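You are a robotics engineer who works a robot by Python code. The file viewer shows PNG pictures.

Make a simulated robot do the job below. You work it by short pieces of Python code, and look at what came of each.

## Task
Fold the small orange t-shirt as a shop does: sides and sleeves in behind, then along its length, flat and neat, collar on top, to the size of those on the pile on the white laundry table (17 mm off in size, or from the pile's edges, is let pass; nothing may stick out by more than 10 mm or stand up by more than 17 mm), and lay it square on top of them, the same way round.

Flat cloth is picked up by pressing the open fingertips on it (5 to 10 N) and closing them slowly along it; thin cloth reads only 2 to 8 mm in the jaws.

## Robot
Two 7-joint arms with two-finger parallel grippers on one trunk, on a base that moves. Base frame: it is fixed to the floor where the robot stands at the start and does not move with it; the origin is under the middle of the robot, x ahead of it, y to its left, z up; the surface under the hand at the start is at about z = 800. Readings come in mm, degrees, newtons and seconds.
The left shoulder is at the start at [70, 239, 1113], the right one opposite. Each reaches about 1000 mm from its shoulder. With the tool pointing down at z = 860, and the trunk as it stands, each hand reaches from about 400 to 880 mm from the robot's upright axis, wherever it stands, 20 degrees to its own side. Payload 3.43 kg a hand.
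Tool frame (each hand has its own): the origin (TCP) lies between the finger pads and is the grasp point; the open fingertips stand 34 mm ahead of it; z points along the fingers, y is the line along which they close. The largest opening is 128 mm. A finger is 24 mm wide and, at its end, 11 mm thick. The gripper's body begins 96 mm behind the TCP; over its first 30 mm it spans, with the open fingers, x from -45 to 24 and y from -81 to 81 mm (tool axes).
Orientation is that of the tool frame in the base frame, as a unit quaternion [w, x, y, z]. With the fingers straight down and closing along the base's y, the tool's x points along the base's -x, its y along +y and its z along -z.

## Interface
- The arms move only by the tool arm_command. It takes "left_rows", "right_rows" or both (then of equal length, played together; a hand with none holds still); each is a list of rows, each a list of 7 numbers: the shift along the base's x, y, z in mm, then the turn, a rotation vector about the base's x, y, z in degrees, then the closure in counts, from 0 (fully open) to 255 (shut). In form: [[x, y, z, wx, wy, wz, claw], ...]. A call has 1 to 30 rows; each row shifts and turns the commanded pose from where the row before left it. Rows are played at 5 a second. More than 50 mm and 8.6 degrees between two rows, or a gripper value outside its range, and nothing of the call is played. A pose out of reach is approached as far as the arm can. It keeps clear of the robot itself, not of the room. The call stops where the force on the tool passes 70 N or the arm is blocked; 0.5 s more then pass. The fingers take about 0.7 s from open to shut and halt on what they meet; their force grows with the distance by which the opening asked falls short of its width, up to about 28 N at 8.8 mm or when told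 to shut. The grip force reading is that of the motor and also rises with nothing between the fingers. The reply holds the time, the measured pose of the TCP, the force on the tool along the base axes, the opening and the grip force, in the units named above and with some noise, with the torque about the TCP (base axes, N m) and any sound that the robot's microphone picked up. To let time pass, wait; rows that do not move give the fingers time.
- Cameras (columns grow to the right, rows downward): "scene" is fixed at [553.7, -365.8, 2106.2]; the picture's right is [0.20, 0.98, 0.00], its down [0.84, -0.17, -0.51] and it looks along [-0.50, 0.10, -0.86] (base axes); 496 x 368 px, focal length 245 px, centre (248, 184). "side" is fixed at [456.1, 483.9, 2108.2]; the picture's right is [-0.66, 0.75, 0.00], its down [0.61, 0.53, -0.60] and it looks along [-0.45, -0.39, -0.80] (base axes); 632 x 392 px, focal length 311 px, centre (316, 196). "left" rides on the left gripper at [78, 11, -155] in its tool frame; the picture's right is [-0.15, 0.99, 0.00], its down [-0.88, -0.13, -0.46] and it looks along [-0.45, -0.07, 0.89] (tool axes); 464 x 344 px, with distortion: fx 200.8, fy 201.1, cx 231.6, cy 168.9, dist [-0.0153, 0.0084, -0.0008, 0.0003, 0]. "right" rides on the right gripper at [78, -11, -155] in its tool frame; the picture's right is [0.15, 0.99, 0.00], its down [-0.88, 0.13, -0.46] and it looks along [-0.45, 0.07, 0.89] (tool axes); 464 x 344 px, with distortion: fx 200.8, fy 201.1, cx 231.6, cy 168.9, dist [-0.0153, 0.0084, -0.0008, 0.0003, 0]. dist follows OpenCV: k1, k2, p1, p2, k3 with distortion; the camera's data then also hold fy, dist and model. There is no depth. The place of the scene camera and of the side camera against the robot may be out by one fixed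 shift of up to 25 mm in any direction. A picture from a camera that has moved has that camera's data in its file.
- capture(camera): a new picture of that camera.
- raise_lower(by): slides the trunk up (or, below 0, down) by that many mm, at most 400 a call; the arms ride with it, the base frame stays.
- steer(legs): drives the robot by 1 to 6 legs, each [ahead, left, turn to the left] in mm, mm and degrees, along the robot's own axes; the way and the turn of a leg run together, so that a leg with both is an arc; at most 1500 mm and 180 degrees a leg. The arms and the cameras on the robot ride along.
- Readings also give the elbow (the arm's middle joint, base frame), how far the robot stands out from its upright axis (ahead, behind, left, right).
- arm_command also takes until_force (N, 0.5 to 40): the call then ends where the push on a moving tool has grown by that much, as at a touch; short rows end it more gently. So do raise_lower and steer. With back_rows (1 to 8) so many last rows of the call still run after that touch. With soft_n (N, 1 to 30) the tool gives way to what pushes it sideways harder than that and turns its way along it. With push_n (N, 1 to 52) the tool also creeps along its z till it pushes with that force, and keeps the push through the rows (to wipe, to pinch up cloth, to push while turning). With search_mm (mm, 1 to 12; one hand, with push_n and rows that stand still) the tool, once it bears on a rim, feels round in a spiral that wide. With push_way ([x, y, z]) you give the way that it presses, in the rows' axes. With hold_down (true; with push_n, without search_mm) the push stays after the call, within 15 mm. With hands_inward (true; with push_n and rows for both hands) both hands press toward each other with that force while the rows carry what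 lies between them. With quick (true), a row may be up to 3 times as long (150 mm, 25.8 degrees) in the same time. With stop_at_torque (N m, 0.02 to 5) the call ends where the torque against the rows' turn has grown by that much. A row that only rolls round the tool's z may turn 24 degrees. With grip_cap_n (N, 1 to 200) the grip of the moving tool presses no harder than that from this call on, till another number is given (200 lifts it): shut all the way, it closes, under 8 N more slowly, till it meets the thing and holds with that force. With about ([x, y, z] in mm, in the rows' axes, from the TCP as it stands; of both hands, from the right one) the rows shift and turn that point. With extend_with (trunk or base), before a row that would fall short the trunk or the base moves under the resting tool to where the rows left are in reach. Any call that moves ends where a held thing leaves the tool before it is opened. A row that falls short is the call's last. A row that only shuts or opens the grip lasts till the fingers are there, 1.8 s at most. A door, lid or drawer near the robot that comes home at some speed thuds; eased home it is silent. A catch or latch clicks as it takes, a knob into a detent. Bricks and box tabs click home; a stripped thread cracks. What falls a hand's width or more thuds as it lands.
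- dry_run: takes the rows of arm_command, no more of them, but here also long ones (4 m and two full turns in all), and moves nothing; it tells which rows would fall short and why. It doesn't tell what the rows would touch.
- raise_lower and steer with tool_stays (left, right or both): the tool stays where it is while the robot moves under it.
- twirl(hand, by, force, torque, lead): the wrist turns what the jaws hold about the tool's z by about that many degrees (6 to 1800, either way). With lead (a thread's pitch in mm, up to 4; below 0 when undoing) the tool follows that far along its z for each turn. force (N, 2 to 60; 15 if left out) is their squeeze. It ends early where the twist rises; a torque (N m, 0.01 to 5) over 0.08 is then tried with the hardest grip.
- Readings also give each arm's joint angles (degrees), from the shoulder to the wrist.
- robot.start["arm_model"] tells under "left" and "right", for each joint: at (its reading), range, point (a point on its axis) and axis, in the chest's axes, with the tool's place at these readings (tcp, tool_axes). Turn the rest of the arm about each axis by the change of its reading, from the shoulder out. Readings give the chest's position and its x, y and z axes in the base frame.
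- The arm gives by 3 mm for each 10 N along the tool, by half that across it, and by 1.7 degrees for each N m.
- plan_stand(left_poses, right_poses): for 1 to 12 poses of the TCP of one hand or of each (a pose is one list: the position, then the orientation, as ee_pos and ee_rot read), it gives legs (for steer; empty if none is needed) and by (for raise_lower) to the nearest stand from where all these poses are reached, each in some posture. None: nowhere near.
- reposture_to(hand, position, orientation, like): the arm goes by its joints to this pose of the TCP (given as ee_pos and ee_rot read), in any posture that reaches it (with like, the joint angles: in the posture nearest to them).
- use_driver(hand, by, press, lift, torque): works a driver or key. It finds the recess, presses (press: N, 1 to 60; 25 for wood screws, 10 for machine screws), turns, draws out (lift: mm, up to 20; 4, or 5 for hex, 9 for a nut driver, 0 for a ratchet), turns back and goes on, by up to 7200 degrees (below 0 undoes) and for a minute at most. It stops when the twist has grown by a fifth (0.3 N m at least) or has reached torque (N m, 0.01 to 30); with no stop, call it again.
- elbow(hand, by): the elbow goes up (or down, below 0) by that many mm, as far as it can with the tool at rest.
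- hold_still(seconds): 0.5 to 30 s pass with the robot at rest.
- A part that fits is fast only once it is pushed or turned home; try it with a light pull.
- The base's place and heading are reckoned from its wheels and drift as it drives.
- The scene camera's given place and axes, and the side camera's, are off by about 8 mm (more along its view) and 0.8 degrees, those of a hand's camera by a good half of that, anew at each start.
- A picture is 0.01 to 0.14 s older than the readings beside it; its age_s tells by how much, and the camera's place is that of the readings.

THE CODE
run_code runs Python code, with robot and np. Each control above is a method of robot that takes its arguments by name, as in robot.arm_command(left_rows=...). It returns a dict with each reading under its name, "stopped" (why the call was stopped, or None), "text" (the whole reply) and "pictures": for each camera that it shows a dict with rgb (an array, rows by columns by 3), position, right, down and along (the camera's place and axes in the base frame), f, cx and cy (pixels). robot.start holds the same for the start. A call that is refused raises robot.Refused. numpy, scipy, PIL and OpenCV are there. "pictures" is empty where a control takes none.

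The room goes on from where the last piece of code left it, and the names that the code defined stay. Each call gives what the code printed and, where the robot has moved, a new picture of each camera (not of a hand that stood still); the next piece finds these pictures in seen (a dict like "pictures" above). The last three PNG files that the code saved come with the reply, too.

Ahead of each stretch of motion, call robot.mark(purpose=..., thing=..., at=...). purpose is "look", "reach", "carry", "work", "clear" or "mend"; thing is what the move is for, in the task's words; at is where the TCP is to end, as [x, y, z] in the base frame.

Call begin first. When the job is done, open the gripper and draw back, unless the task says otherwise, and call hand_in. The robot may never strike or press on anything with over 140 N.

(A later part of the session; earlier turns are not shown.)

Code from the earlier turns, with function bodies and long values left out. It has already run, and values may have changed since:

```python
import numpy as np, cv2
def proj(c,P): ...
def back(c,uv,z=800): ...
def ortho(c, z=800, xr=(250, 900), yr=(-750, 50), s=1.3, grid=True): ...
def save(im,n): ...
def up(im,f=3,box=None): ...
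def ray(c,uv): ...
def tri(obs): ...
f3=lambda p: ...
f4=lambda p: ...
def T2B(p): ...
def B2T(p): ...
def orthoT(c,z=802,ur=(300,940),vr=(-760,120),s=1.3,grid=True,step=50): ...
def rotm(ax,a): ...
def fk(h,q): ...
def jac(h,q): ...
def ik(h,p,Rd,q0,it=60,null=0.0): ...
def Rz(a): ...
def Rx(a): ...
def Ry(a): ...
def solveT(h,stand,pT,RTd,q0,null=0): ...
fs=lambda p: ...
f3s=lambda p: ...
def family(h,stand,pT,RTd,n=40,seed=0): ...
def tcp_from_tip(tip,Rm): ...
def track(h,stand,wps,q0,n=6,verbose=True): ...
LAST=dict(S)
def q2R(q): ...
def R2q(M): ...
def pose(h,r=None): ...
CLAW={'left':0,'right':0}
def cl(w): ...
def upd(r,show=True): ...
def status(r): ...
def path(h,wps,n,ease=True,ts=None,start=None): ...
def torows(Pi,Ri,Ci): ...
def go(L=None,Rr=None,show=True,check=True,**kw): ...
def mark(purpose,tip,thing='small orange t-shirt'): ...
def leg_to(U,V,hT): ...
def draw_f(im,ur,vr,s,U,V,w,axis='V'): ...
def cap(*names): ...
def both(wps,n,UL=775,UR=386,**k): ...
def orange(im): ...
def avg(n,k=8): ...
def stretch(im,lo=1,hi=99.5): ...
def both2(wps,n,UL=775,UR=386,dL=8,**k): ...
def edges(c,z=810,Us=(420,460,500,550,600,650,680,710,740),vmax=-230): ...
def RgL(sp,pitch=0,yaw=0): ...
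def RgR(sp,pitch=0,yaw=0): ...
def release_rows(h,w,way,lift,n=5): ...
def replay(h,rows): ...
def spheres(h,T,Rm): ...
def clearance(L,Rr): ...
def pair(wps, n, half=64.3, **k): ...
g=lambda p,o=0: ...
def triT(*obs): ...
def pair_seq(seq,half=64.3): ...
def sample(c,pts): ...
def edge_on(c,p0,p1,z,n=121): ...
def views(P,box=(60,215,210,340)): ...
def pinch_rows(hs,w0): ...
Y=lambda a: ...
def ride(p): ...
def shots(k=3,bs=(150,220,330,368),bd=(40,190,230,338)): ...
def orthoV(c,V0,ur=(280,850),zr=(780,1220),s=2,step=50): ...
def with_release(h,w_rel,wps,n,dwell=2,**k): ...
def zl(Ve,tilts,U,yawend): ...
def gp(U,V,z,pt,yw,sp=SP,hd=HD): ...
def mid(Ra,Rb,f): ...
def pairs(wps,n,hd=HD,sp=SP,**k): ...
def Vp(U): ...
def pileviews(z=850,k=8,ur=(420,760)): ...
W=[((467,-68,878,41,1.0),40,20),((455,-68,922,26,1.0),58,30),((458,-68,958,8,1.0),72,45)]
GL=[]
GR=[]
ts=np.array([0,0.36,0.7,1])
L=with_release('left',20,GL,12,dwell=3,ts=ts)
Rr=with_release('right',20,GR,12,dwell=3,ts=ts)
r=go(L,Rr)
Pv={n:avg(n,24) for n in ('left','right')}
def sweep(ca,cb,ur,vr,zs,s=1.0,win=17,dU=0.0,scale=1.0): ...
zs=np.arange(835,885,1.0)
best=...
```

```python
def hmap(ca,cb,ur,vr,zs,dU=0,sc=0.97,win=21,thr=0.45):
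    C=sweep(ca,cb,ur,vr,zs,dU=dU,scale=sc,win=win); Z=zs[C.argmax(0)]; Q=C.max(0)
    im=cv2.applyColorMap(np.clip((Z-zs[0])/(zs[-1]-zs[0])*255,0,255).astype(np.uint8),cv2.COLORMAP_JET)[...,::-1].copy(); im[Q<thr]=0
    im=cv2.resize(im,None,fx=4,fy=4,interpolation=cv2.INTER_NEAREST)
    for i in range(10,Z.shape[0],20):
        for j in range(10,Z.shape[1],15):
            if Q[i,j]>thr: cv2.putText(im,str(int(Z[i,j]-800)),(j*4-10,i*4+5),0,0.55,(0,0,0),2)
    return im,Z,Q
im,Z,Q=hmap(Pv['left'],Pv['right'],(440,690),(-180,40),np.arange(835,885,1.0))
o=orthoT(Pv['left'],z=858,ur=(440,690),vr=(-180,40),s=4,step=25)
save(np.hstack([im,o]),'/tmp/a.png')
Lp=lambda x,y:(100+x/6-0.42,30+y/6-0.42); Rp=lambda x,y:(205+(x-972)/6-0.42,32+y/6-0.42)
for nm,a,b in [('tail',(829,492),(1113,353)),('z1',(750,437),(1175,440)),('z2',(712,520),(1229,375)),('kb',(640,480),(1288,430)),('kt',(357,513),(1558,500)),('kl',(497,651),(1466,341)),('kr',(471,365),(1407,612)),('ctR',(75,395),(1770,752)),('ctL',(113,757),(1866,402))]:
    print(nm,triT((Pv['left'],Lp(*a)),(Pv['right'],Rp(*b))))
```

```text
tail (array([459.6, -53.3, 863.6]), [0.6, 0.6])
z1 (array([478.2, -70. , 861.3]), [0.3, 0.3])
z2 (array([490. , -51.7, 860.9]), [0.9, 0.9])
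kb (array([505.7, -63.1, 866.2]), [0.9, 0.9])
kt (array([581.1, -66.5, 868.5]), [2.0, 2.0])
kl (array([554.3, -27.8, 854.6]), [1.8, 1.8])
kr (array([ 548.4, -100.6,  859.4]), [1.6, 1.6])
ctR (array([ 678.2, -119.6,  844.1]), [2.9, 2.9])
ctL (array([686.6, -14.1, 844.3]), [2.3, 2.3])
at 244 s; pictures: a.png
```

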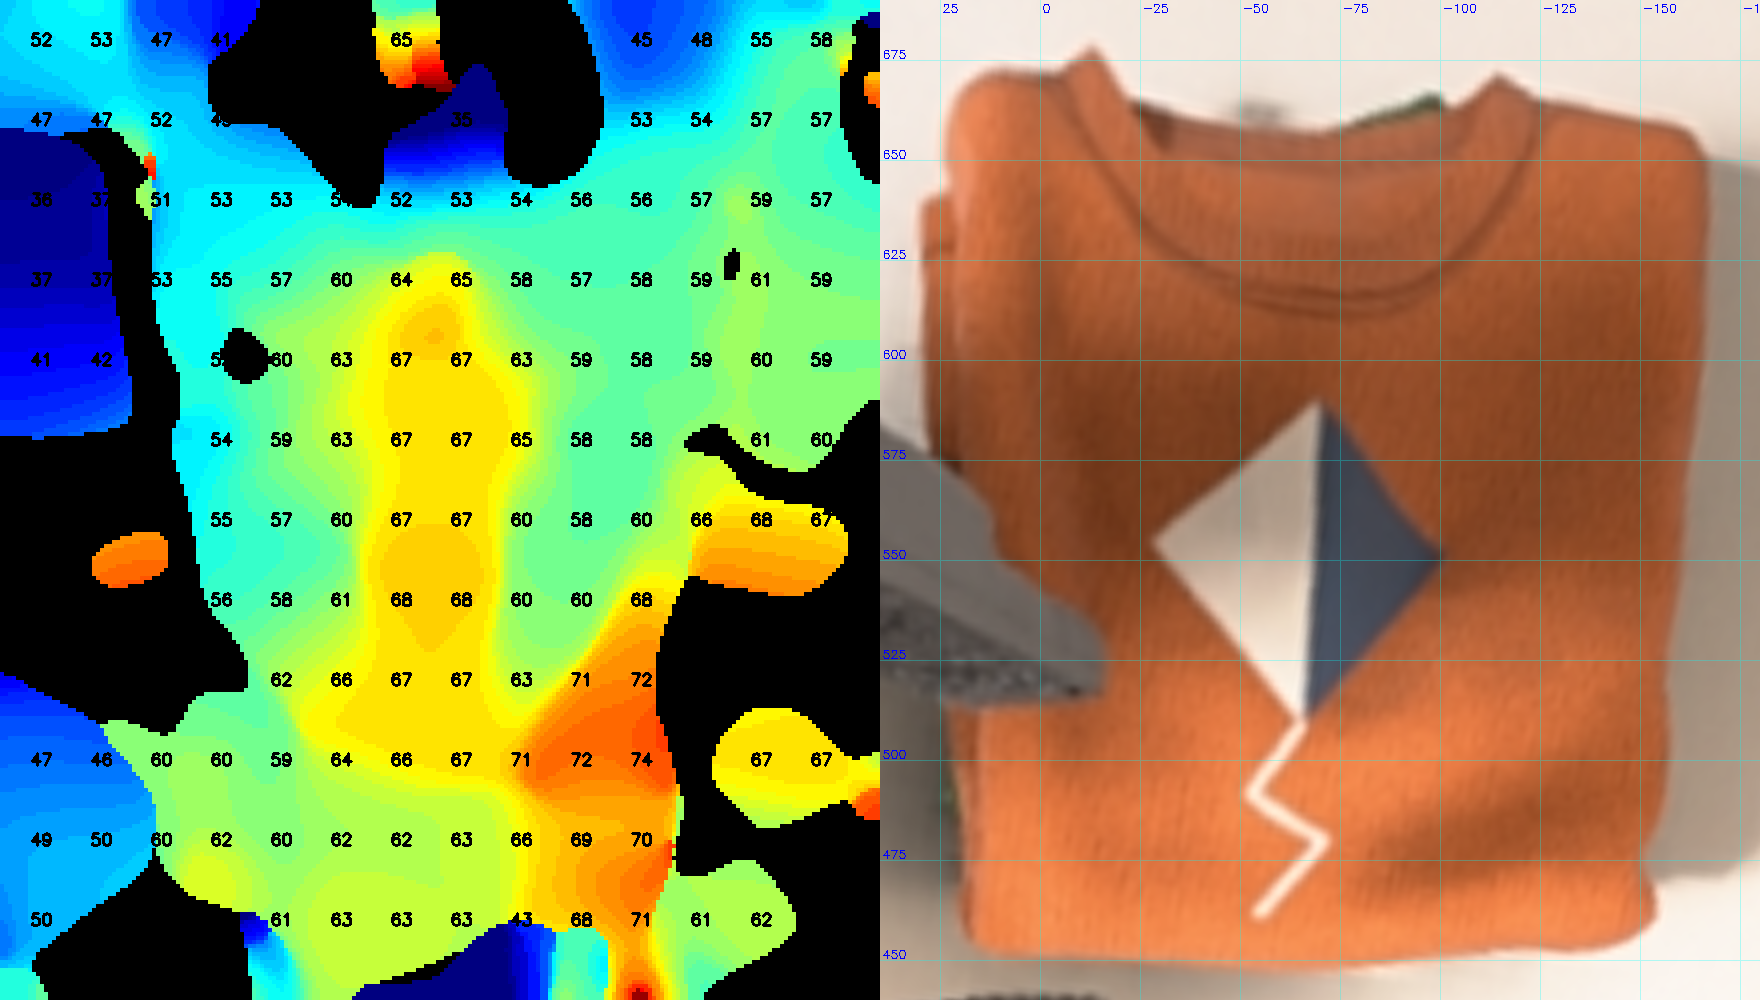

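```python
STORE=[('top1',Pv,dict(LAST))]
def toolplane(h,c,x=12,s=6):
    p,Rm=pose(h); ys=np.arange(-75*s,75*s)/s; zs=10-np.arange(0,120*s)/s
    Yy,Zz=np.meshgrid(ys,zs); X=p+Rm[:,0]*x+Yy[...,None]*Rm[:,1]+Zz[...,None]*Rm[:,2]
    uv,_=proj(c,T2B(X)); im=cv2.remap(np.ascontiguousarray(c['rgb']),uv[...,0].astype(np.float32),uv[...,1].astype(np.float32),cv2.INTER_CUBIC)
    for y in range(-70,75,10):
        cv2.line(im,((y+75)*s,0),((y+75)*s,im.shape[0]),(0,200,255),1); cv2.putText(im,str(y),((y+75)*s+2,12),0,0.4,(0,0,255),1)
    for z in range(0,110,10):
        cv2.line(im,(0,(z+10)*s),(im.shape[1],(z+10)*s),(0,200,255),1); cv2.putText(im,str(z),(2,(z+10)*s-2),0,0.4,(0,0,255),1)
    return im
save(np.hstack([toolplane(h,Pv[h]) for h in ('left','right')]),'/tmp/a.png')
```

```text
at 244 s; pictures: a.png
```

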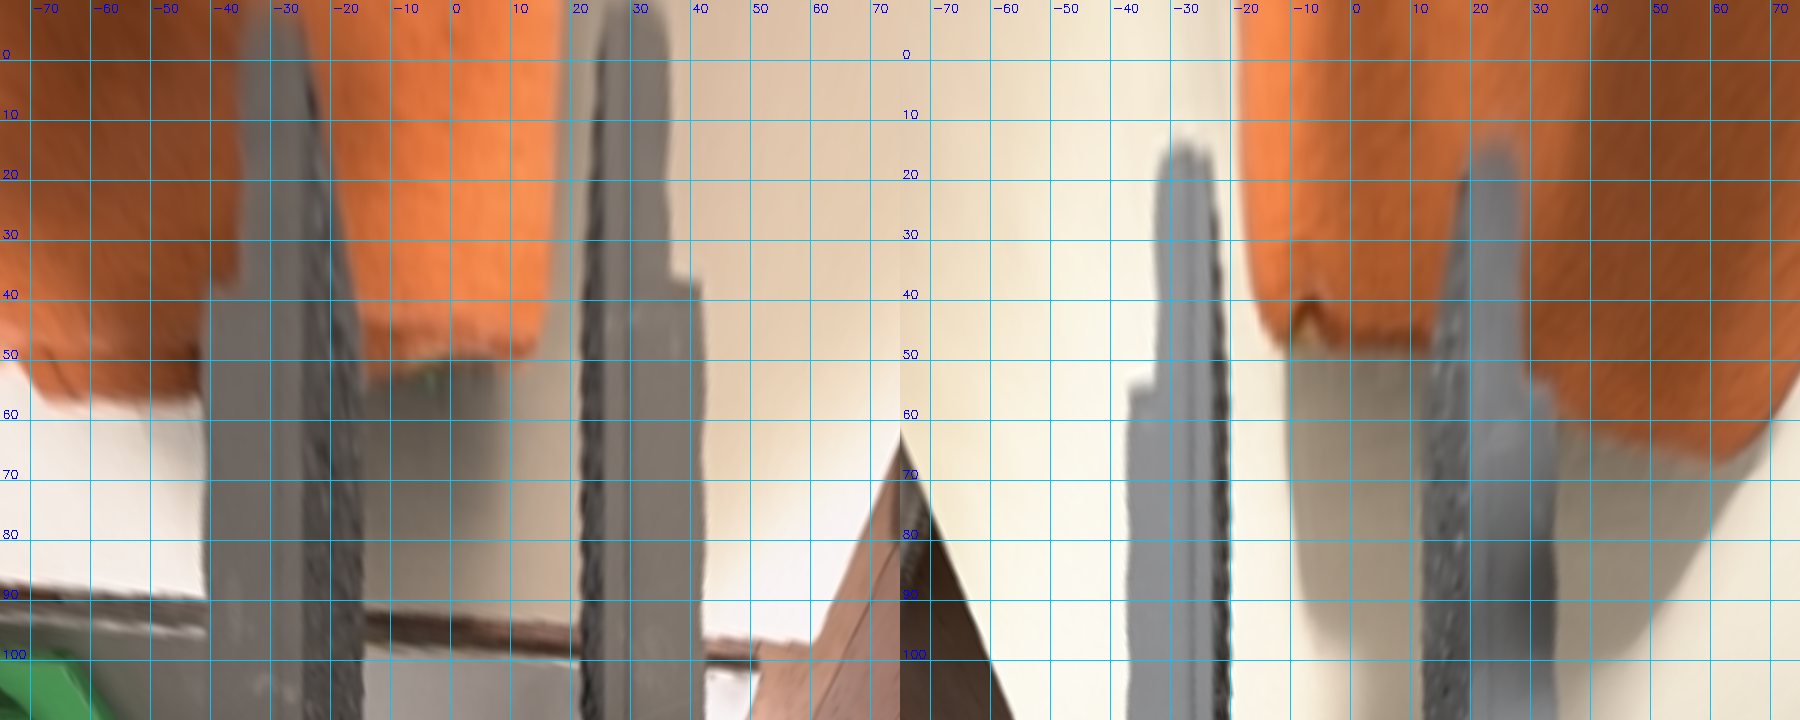

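```python
def pairs2(W,n,**k):
    GL=[];GR=[]
    for w,hd,sp,c in W:
        a,b=gp(*w,hd=hd,sp=sp); GL.append((a[0],a[1],c)); GR.append((b[0],b[1],c))
    return path('left',GL,n,**k),path('right',GR,n,**k)
cc_=int(cl(2))
W=[((432,-68,885,8,0),58,20,cc_),((428,-68,830,8,0),52,20,cc_),((438,-68,811,8,0),52,20,cc_),((474,-68,811,8,0),52,20,cc_)]
L,Rr=pairs2(W,22,ts=np.array([0,0.25,0.43,0.58,1]))
print(min(clearance(L,Rr)),[ (x[0]+34*x[1][:,2]).round()[[0,2]].tolist() for x in replay('left',L)])
mark('mend',(474,-16,811),thing='pile of folded t-shirts')
r=go(L,Rr)
if r:
    P=pileviews(z=855,k=8); STORE.append(('push1',P,dict(LAST)))
```

```text
44 [[455.0, 953.0], [451.0, 946.0], [447.0, 937.0], [442.0, 925.0], [438.0, 912.0], [434.0, 898.0], [432.0, 882.0], [430.0, 863.0], [428.0, 843.0], [428.0, 829.0], [431.0, 818.0], [437.0, 811.0], [441.0, 811.0], [446.0, 811.0], [450.0, 811.0], [455.0, 811.0], [459.0, 811.0], [463.0, 811.0], [467.0, 811.0], [470.0, 811.0], [472.0, 811.0], [474.0, 811.0]]
t 249.2 stopped: None | base [-118.0, -55.6, -21.3] chest z 1170.6
  l tip [473.5 -15.9 811.1] rot [-21.9   9.5  87.6] F [-1.  -0.8  0.3] w 0.0 gf 22.4 elb [ 348.  401. 1107.] q [78, 51, -92, 121, -108, 63, -9]
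  r tip [ 473.9 -120.4  810.6] rot [ 21.9   9.7 -87.3] F [-2.4 -1.  -0.6] w 0.8 gf 0.1 elb [ 313. -497. 1203.] q [96, 17, -116, 102, -91, 44, -18]
   ["left joints allow a turn about the tool's z of: [180.0, -190.0]", "right joints allow a turn about the tool's z of: [190.0, -150.0]"]
at 249 s; pictures: scene, right, left, side, b.png, a.png, c.png
```

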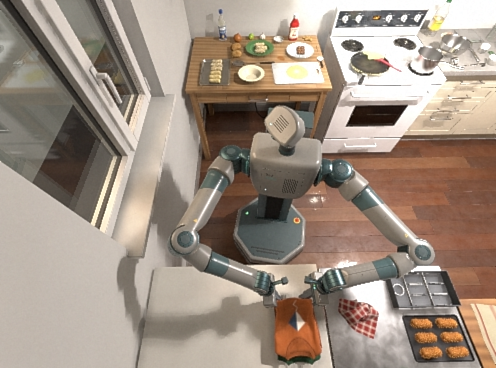

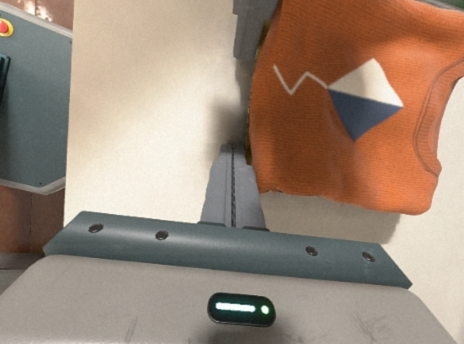

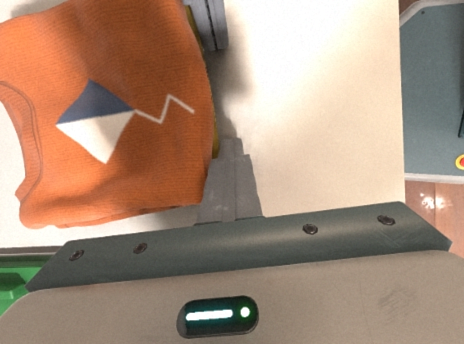

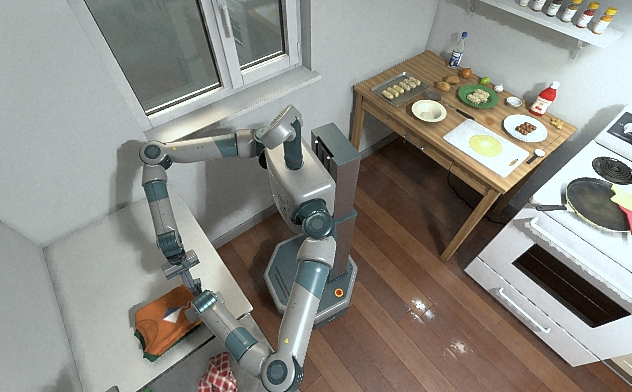

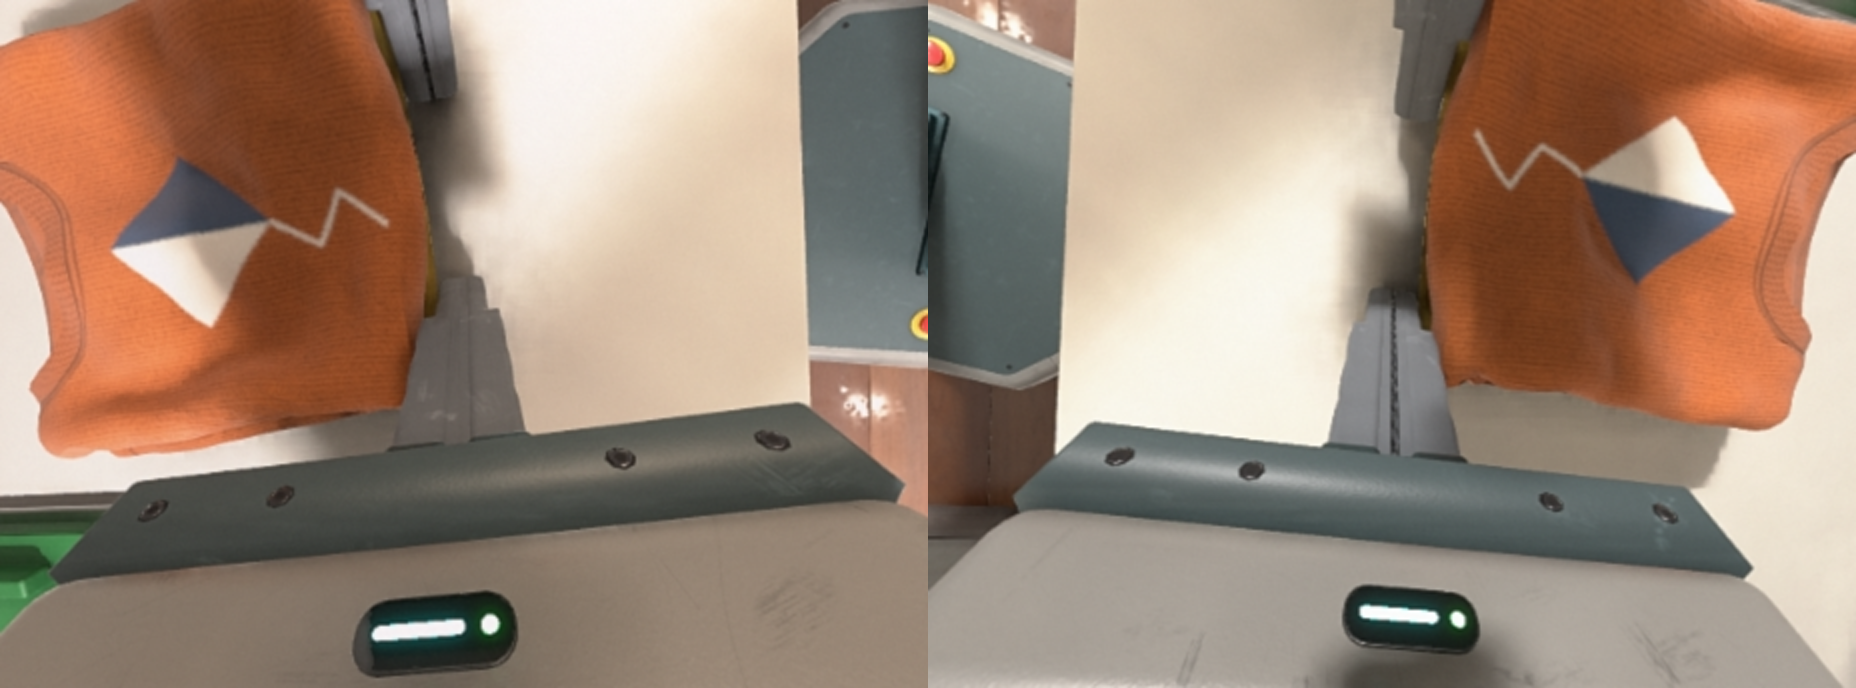

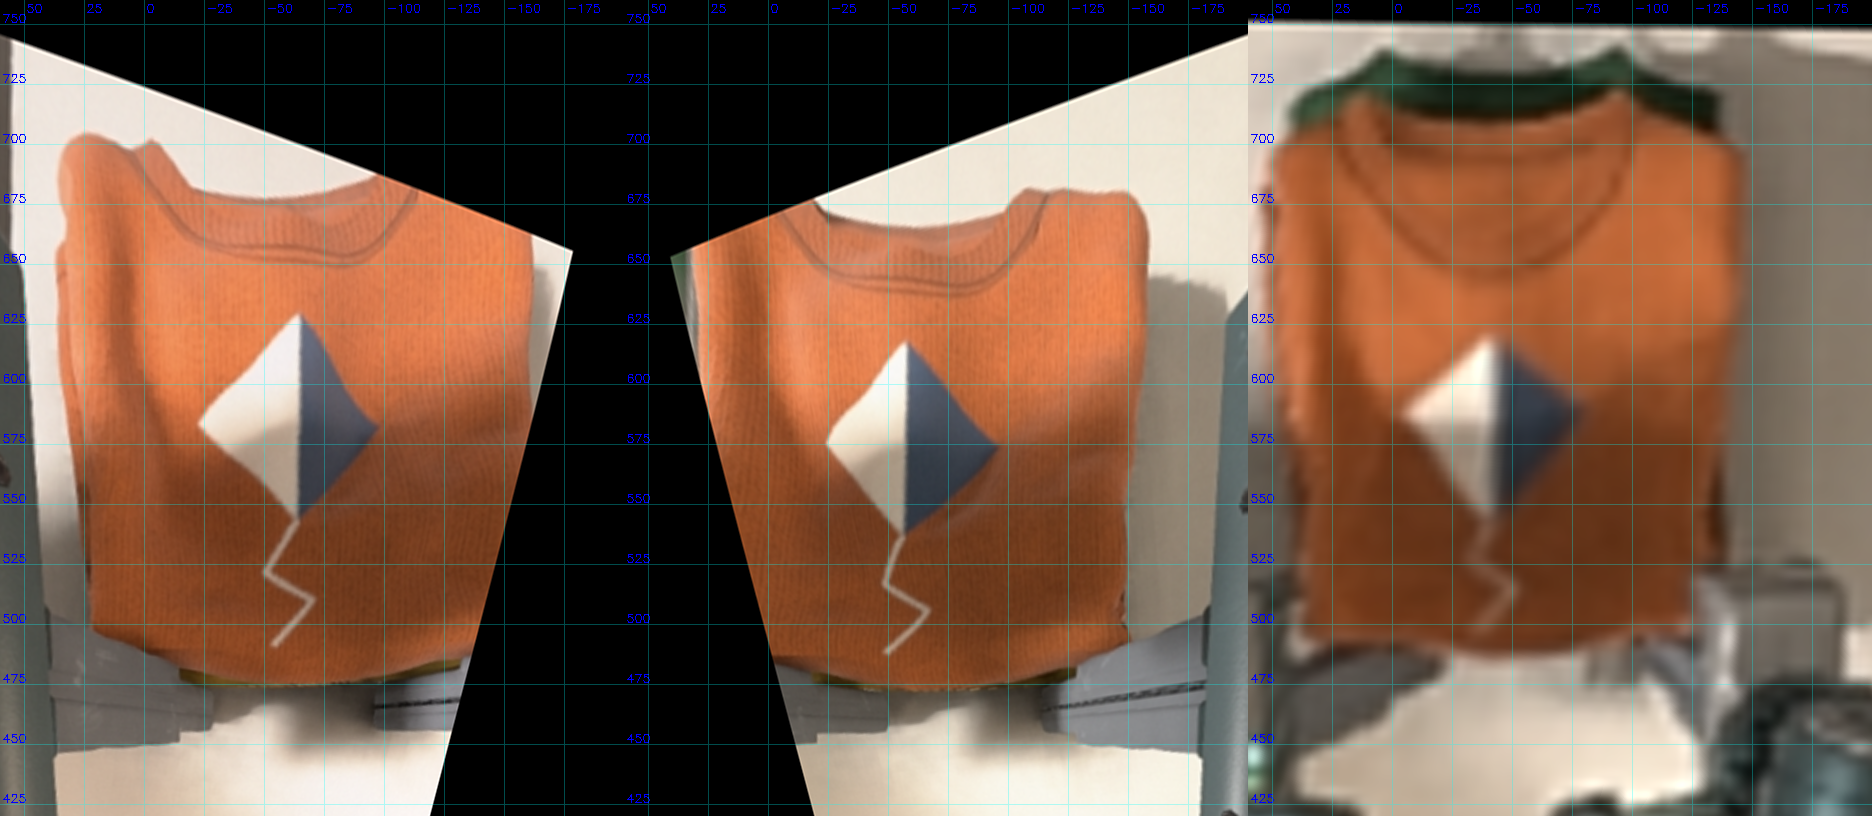

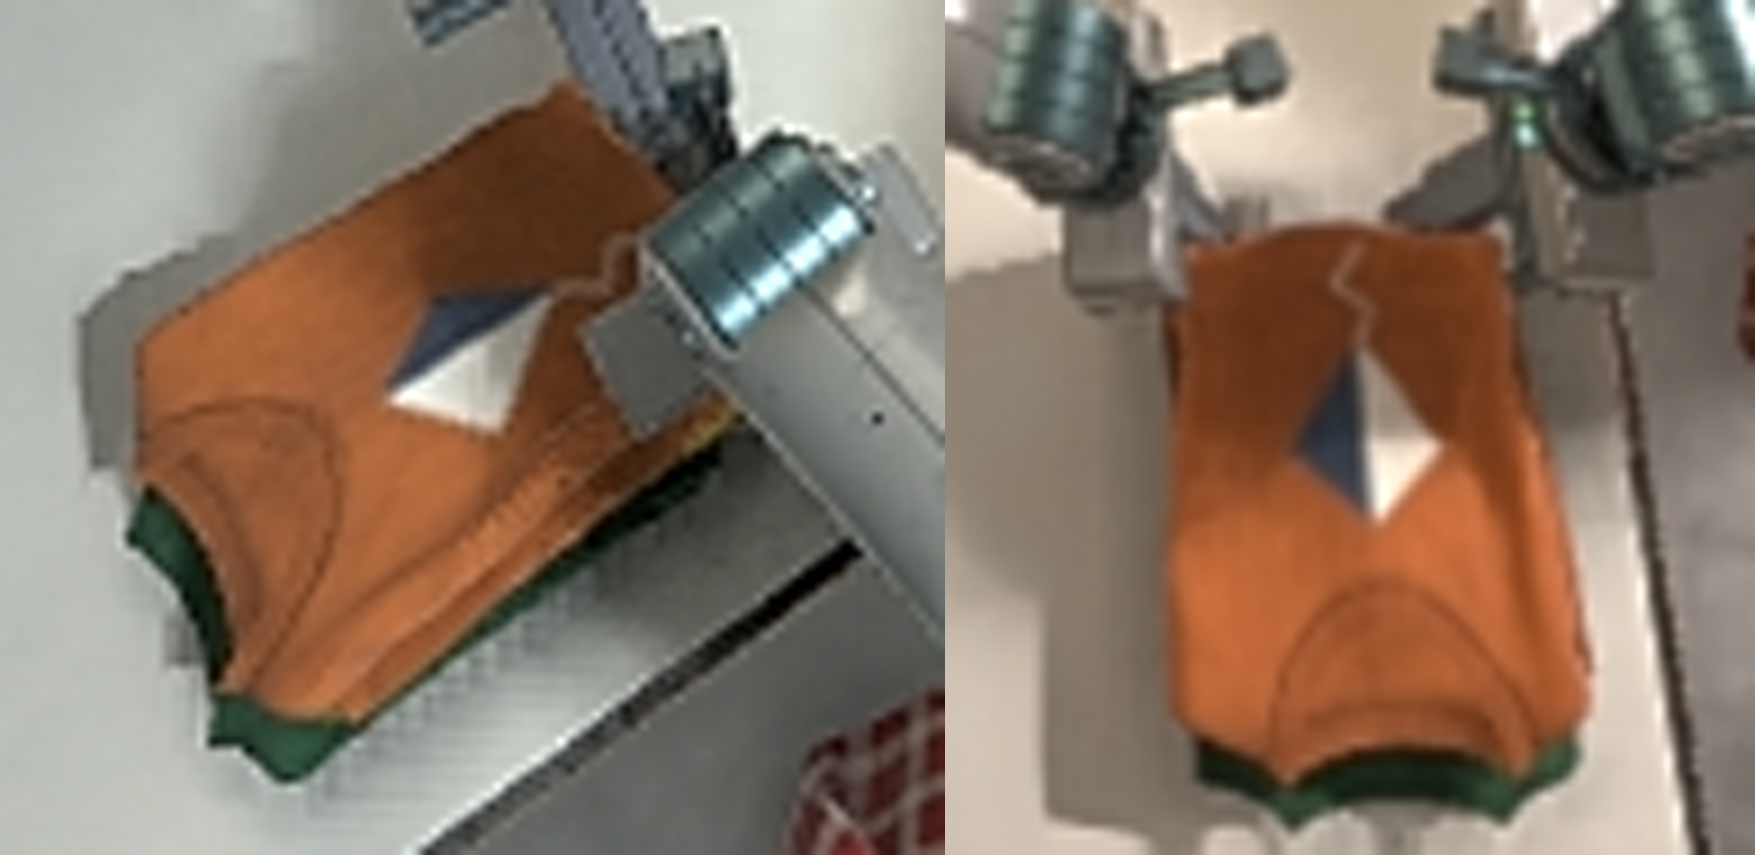

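```python
CLAW['left']=CLAW['right']=cc_
WLs=[((464,-14,840),RgL(20,8),None),((490,-18,905),RgL(18,8),None),((640,-45,935),RgL(16,6),None),((752,-58,895),RgL(15,5),None),((756,-59,835),RgL(15,4),None),((745,-59,811),RgL(15,4),None)]
WRs=[((467,-119,811.5),RgR(20,8),None),((464,-112,812),RgR(20,8),None),((463,-88,812),RgR(20,8),None),((464,-70,811.5),RgR(20,8),None),((466,-66,811),RgR(20,8),None),((467,-66,811),RgR(20,8),None)]
ts=np.array([0,0.14,0.3,0.5,0.7,0.84,1])
L=path('left',WLs,24,ts=ts); Rr=path('right',WRs,24,ts=ts)
print(clearance(L,Rr),np.linalg.norm(np.array(L)[:,:3],axis=1).max())
print([ (x[0]+34*x[1][:,2]).round()[[0,2]].astype(int).tolist() for x in replay('left',L)])
print(robot.dry_run(left_rows=L,right_rows=Rr)['text'][:700])
```

```text
[46, 47, 47, 48, 50, 53, 61, 72, 78, 73, 89, 118, 136, 148, 157, 156, 151, 148, 146, 144, 142, 140, 138, 136] 53.02636484568727
[[471, 813], [468, 817], [466, 822], [464, 830], [464, 840], [466, 856], [473, 878], [485, 899], [503, 912], [544, 923], [595, 932], [640, 935], [680, 930], [719, 919], [746, 904], [753, 888], [755, 864], [756, 842], [756, 831], [754, 823], [752, 817], [749, 813], [747, 811], [745, 811]]
every row is in reach
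at 249 s; pictures: scene, side
```

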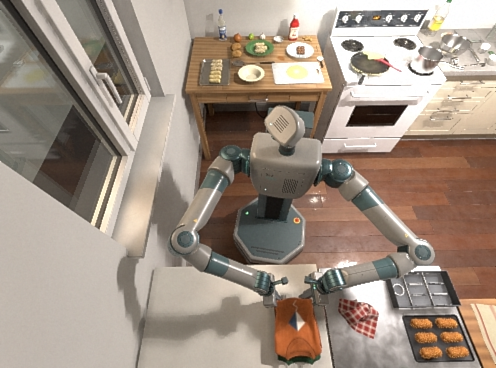

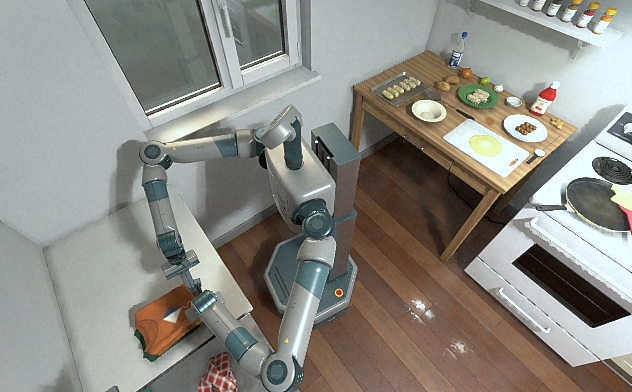

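```python
WLs[0]=((463,-14,848),RgL(20,8),None); WLs[1]=((480,-17,908),RgL(18,8),None)
ts=np.array([0,0.15,0.29,0.51,0.72,0.85,1])
L=path('left',WLs,27,ts=ts); Rr=path('right',WRs,27,ts=ts)
print(min(clearance(L,Rr)),np.linalg.norm(np.array(L)[:,:3],axis=1).max())
mark('mend',(745,-59,811),thing='pile of folded t-shirts')
r=go(L,Rr)
if r:
    P=pileviews(z=845,k=10,ur=(440,780)); STORE.append(('stop',P,dict(LAST)))
```

```text
46 45.43107630002038
t 255.7 stopped: None | base [-118.0, -55.6, -21.3] chest z 1170.7
  l tip [744.9 -59.1 810.5] rot [-15.    8.7  88.7] F [-0.8 -0.1  0.4] w 0.0 gf 21.3 elb [ 432.  185. 1112.] q [82, 20, -88, 46, -85, 72, -56]
  r tip [466.2 -66.5 811.1] rot [ 21.8   9.1 -87.6] F [-1.2 -0.8 -0.5] w 0.8 gf 0.1 elb [ 331. -451. 1206.] q [96, 10, -115, 101, -94, 44, -10]
   ["left joints allow a turn about the tool's z of: [110.0, -230.0]", "right joints allow a turn about the tool's z of: [180.0, -160.0]"]
at 256 s; pictures: scene, right, left, side, b.png, a.png, c.png
```

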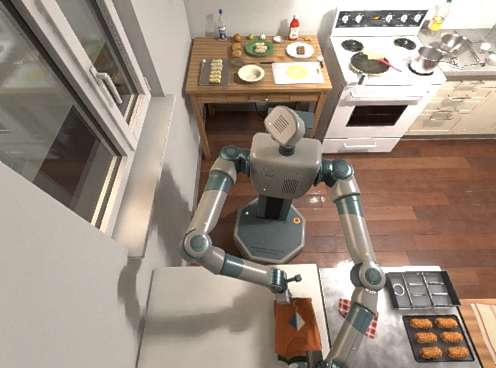

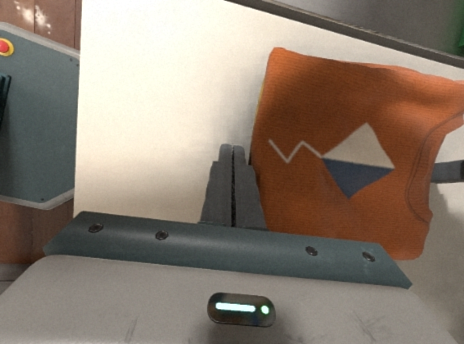

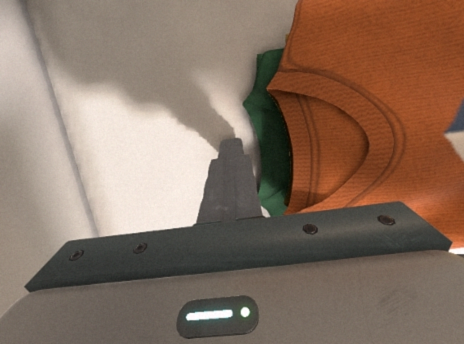

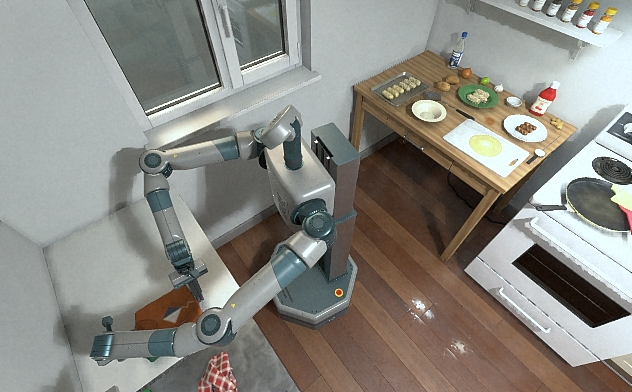

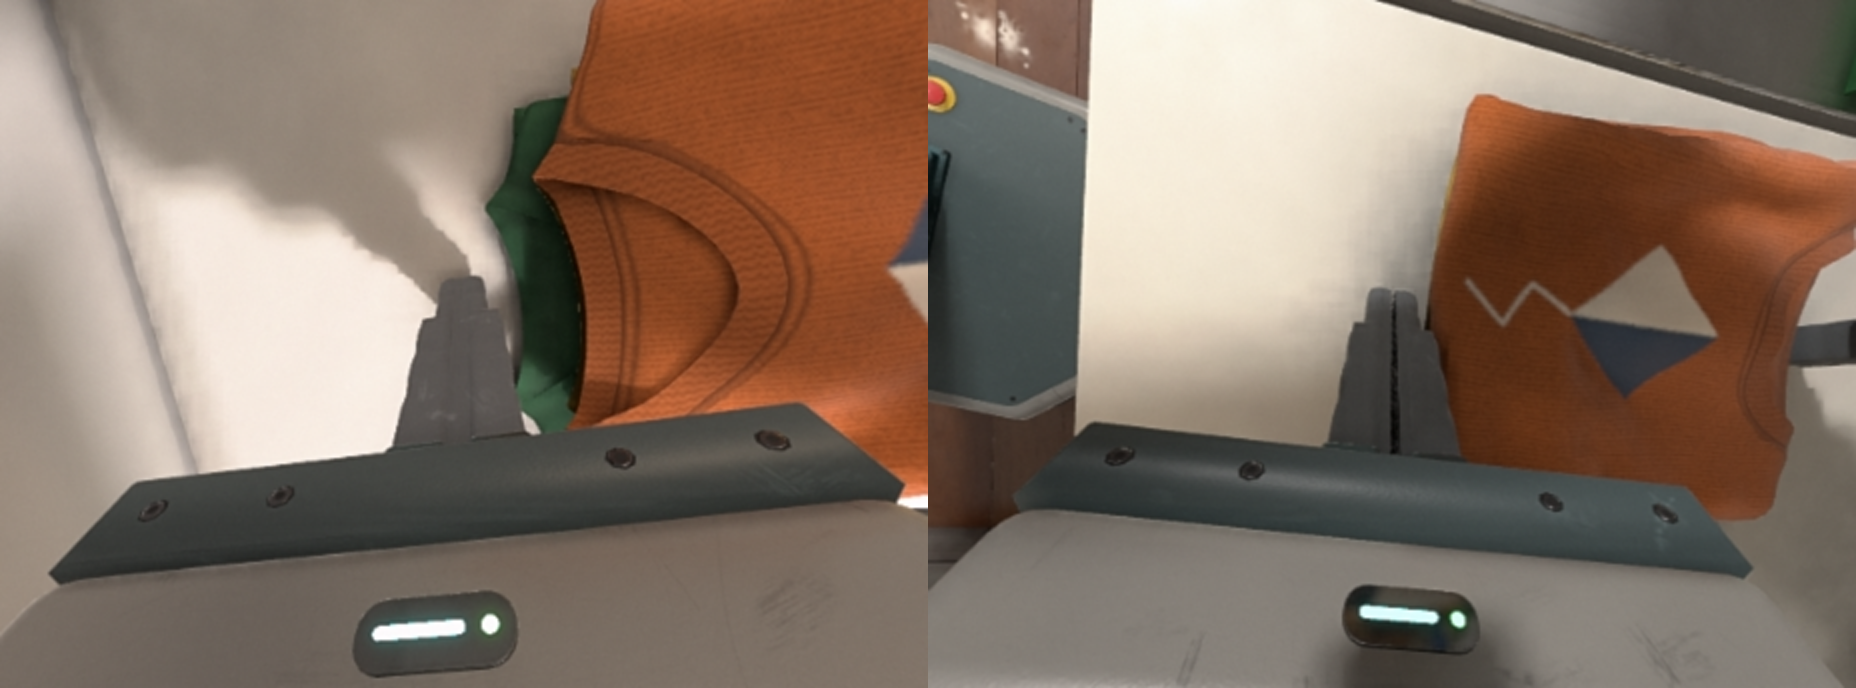

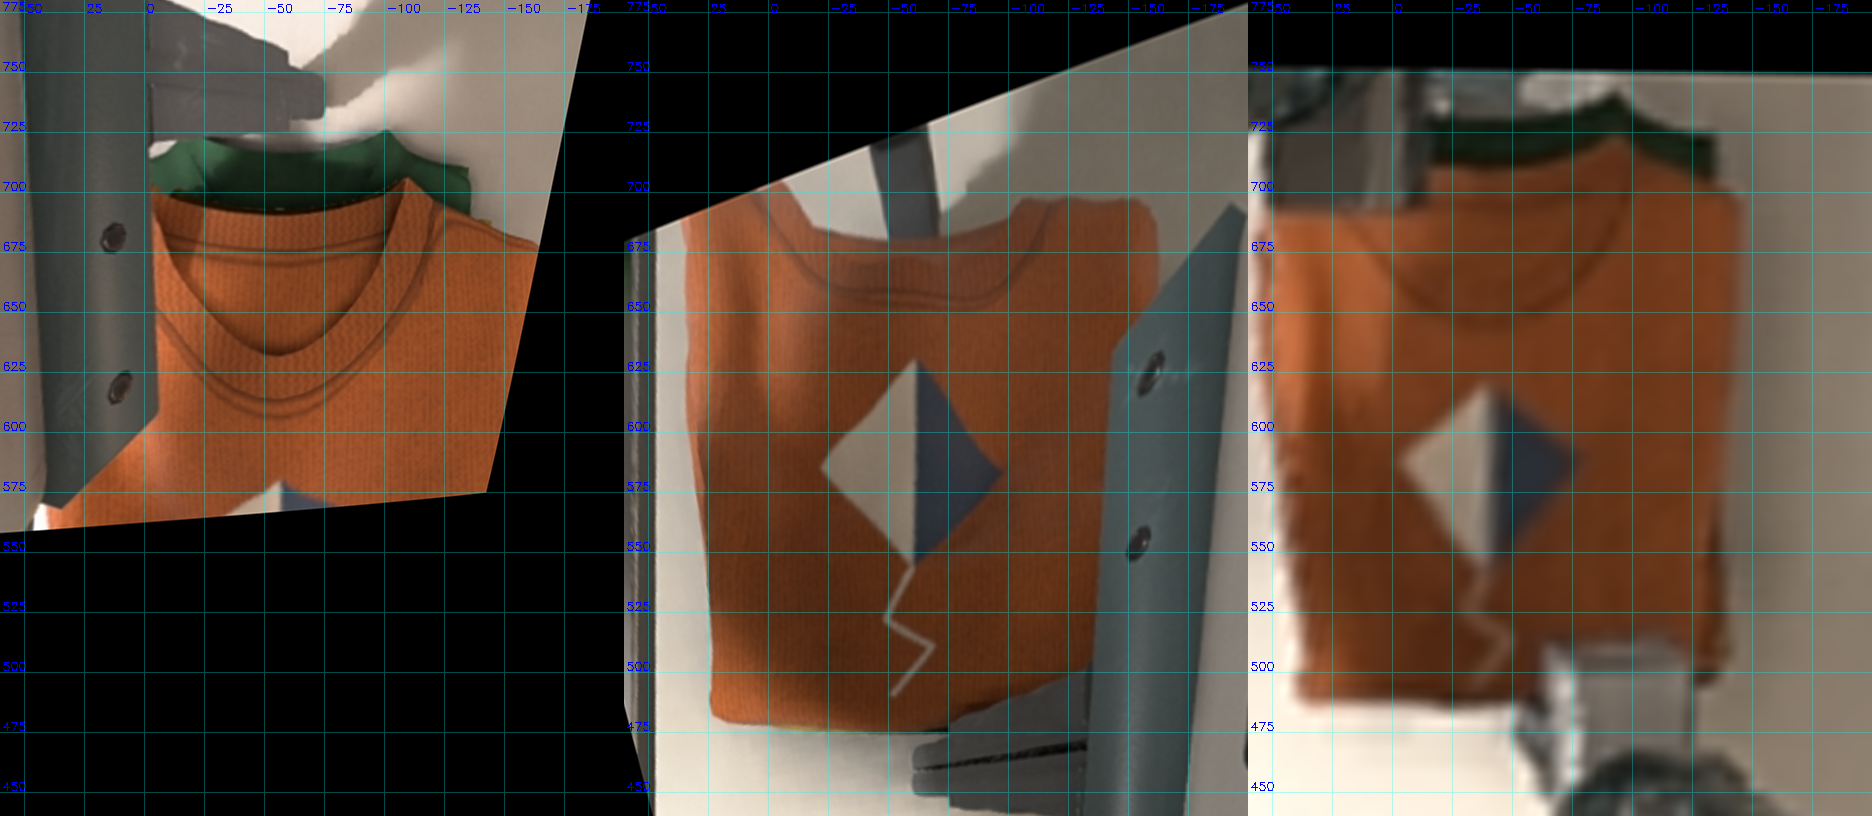

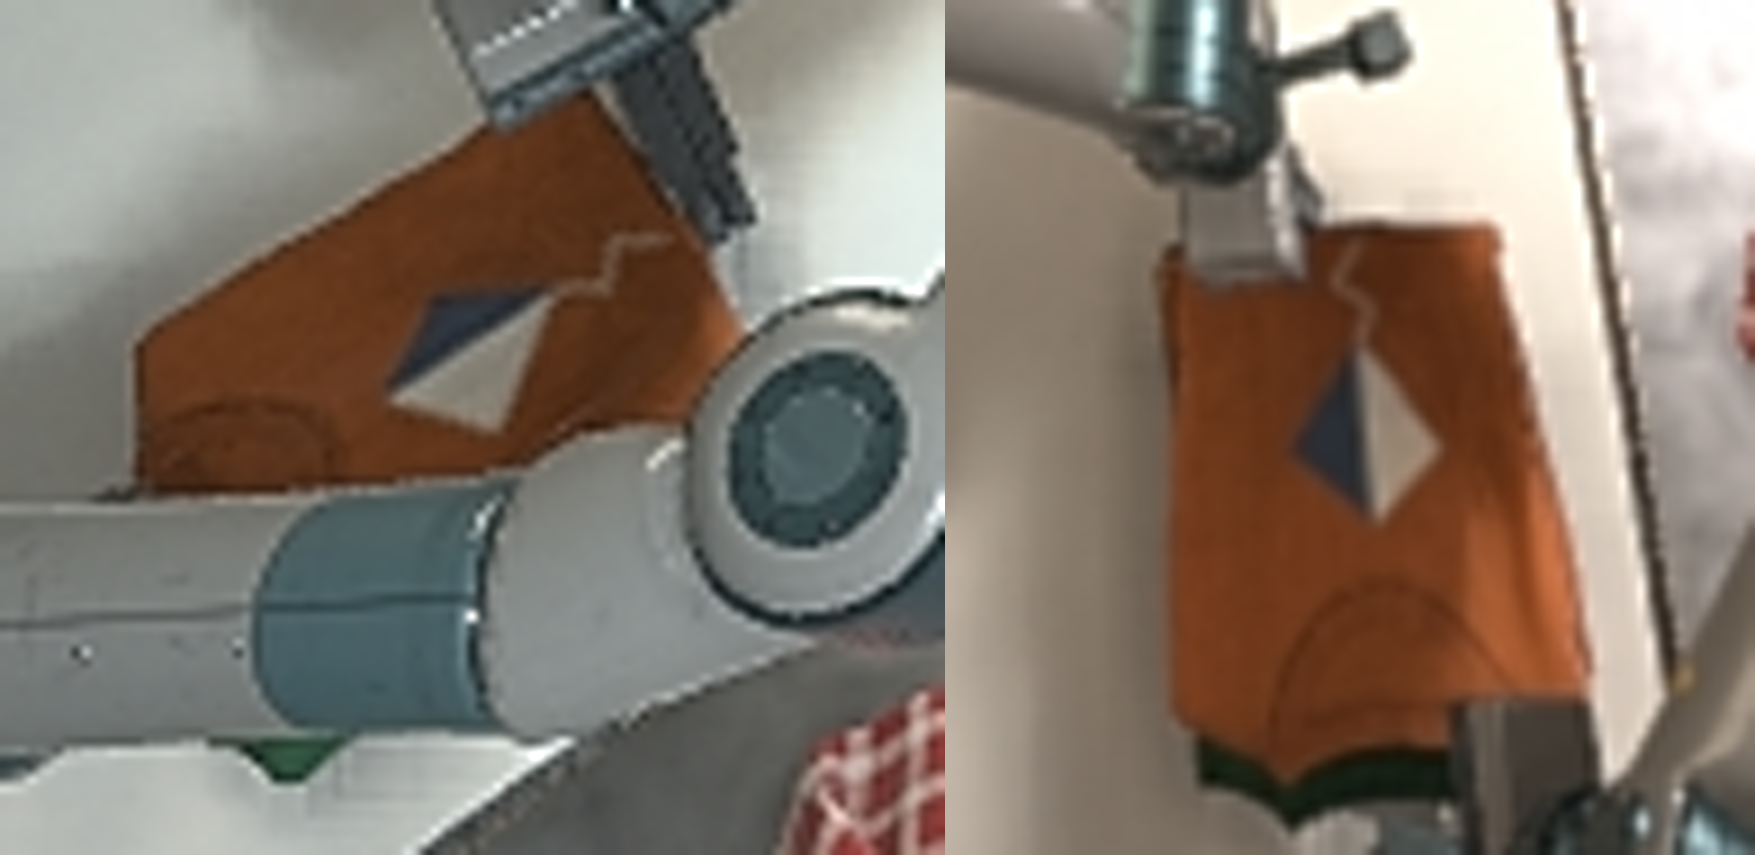

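```python
Rr=path('right',[((497,-68,811),RgR(20,8),None)],9)
mark('mend',(497,-68,811),thing='pile of folded t-shirts')
r=go(Rr=Rr,until_force=5)
if r:
    P=pileviews(z=845,k=10,ur=(440,780)); STORE.append(('push2',P,dict(LAST)))
```

```text
t 257.9 stopped: None | base [-118.0, -55.6, -21.3] chest z 1170.7
  l tip [745.5 -58.7 810.6] rot [-15.1   8.6  88.8] F [0.8 0.1 0.1] w 0.0 gf 22.2 elb [ 432.  185. 1112.] q [82, 20, -88, 46, -85, 72, -56]
  r tip [496.2 -67.6 811.3] rot [ 21.7   9.2 -87.6] F [-4.6 -0.9  0.1] w 0.5 gf 0.0 elb [ 333. -445. 1197.] q [95, 10, -114, 95, -89, 45, -17]
   ["right joints allow a turn about the tool's z of: [190.0, -150.0]"]
at 258 s; pictures: scene, right, side, b.png, a.png, c.png
```

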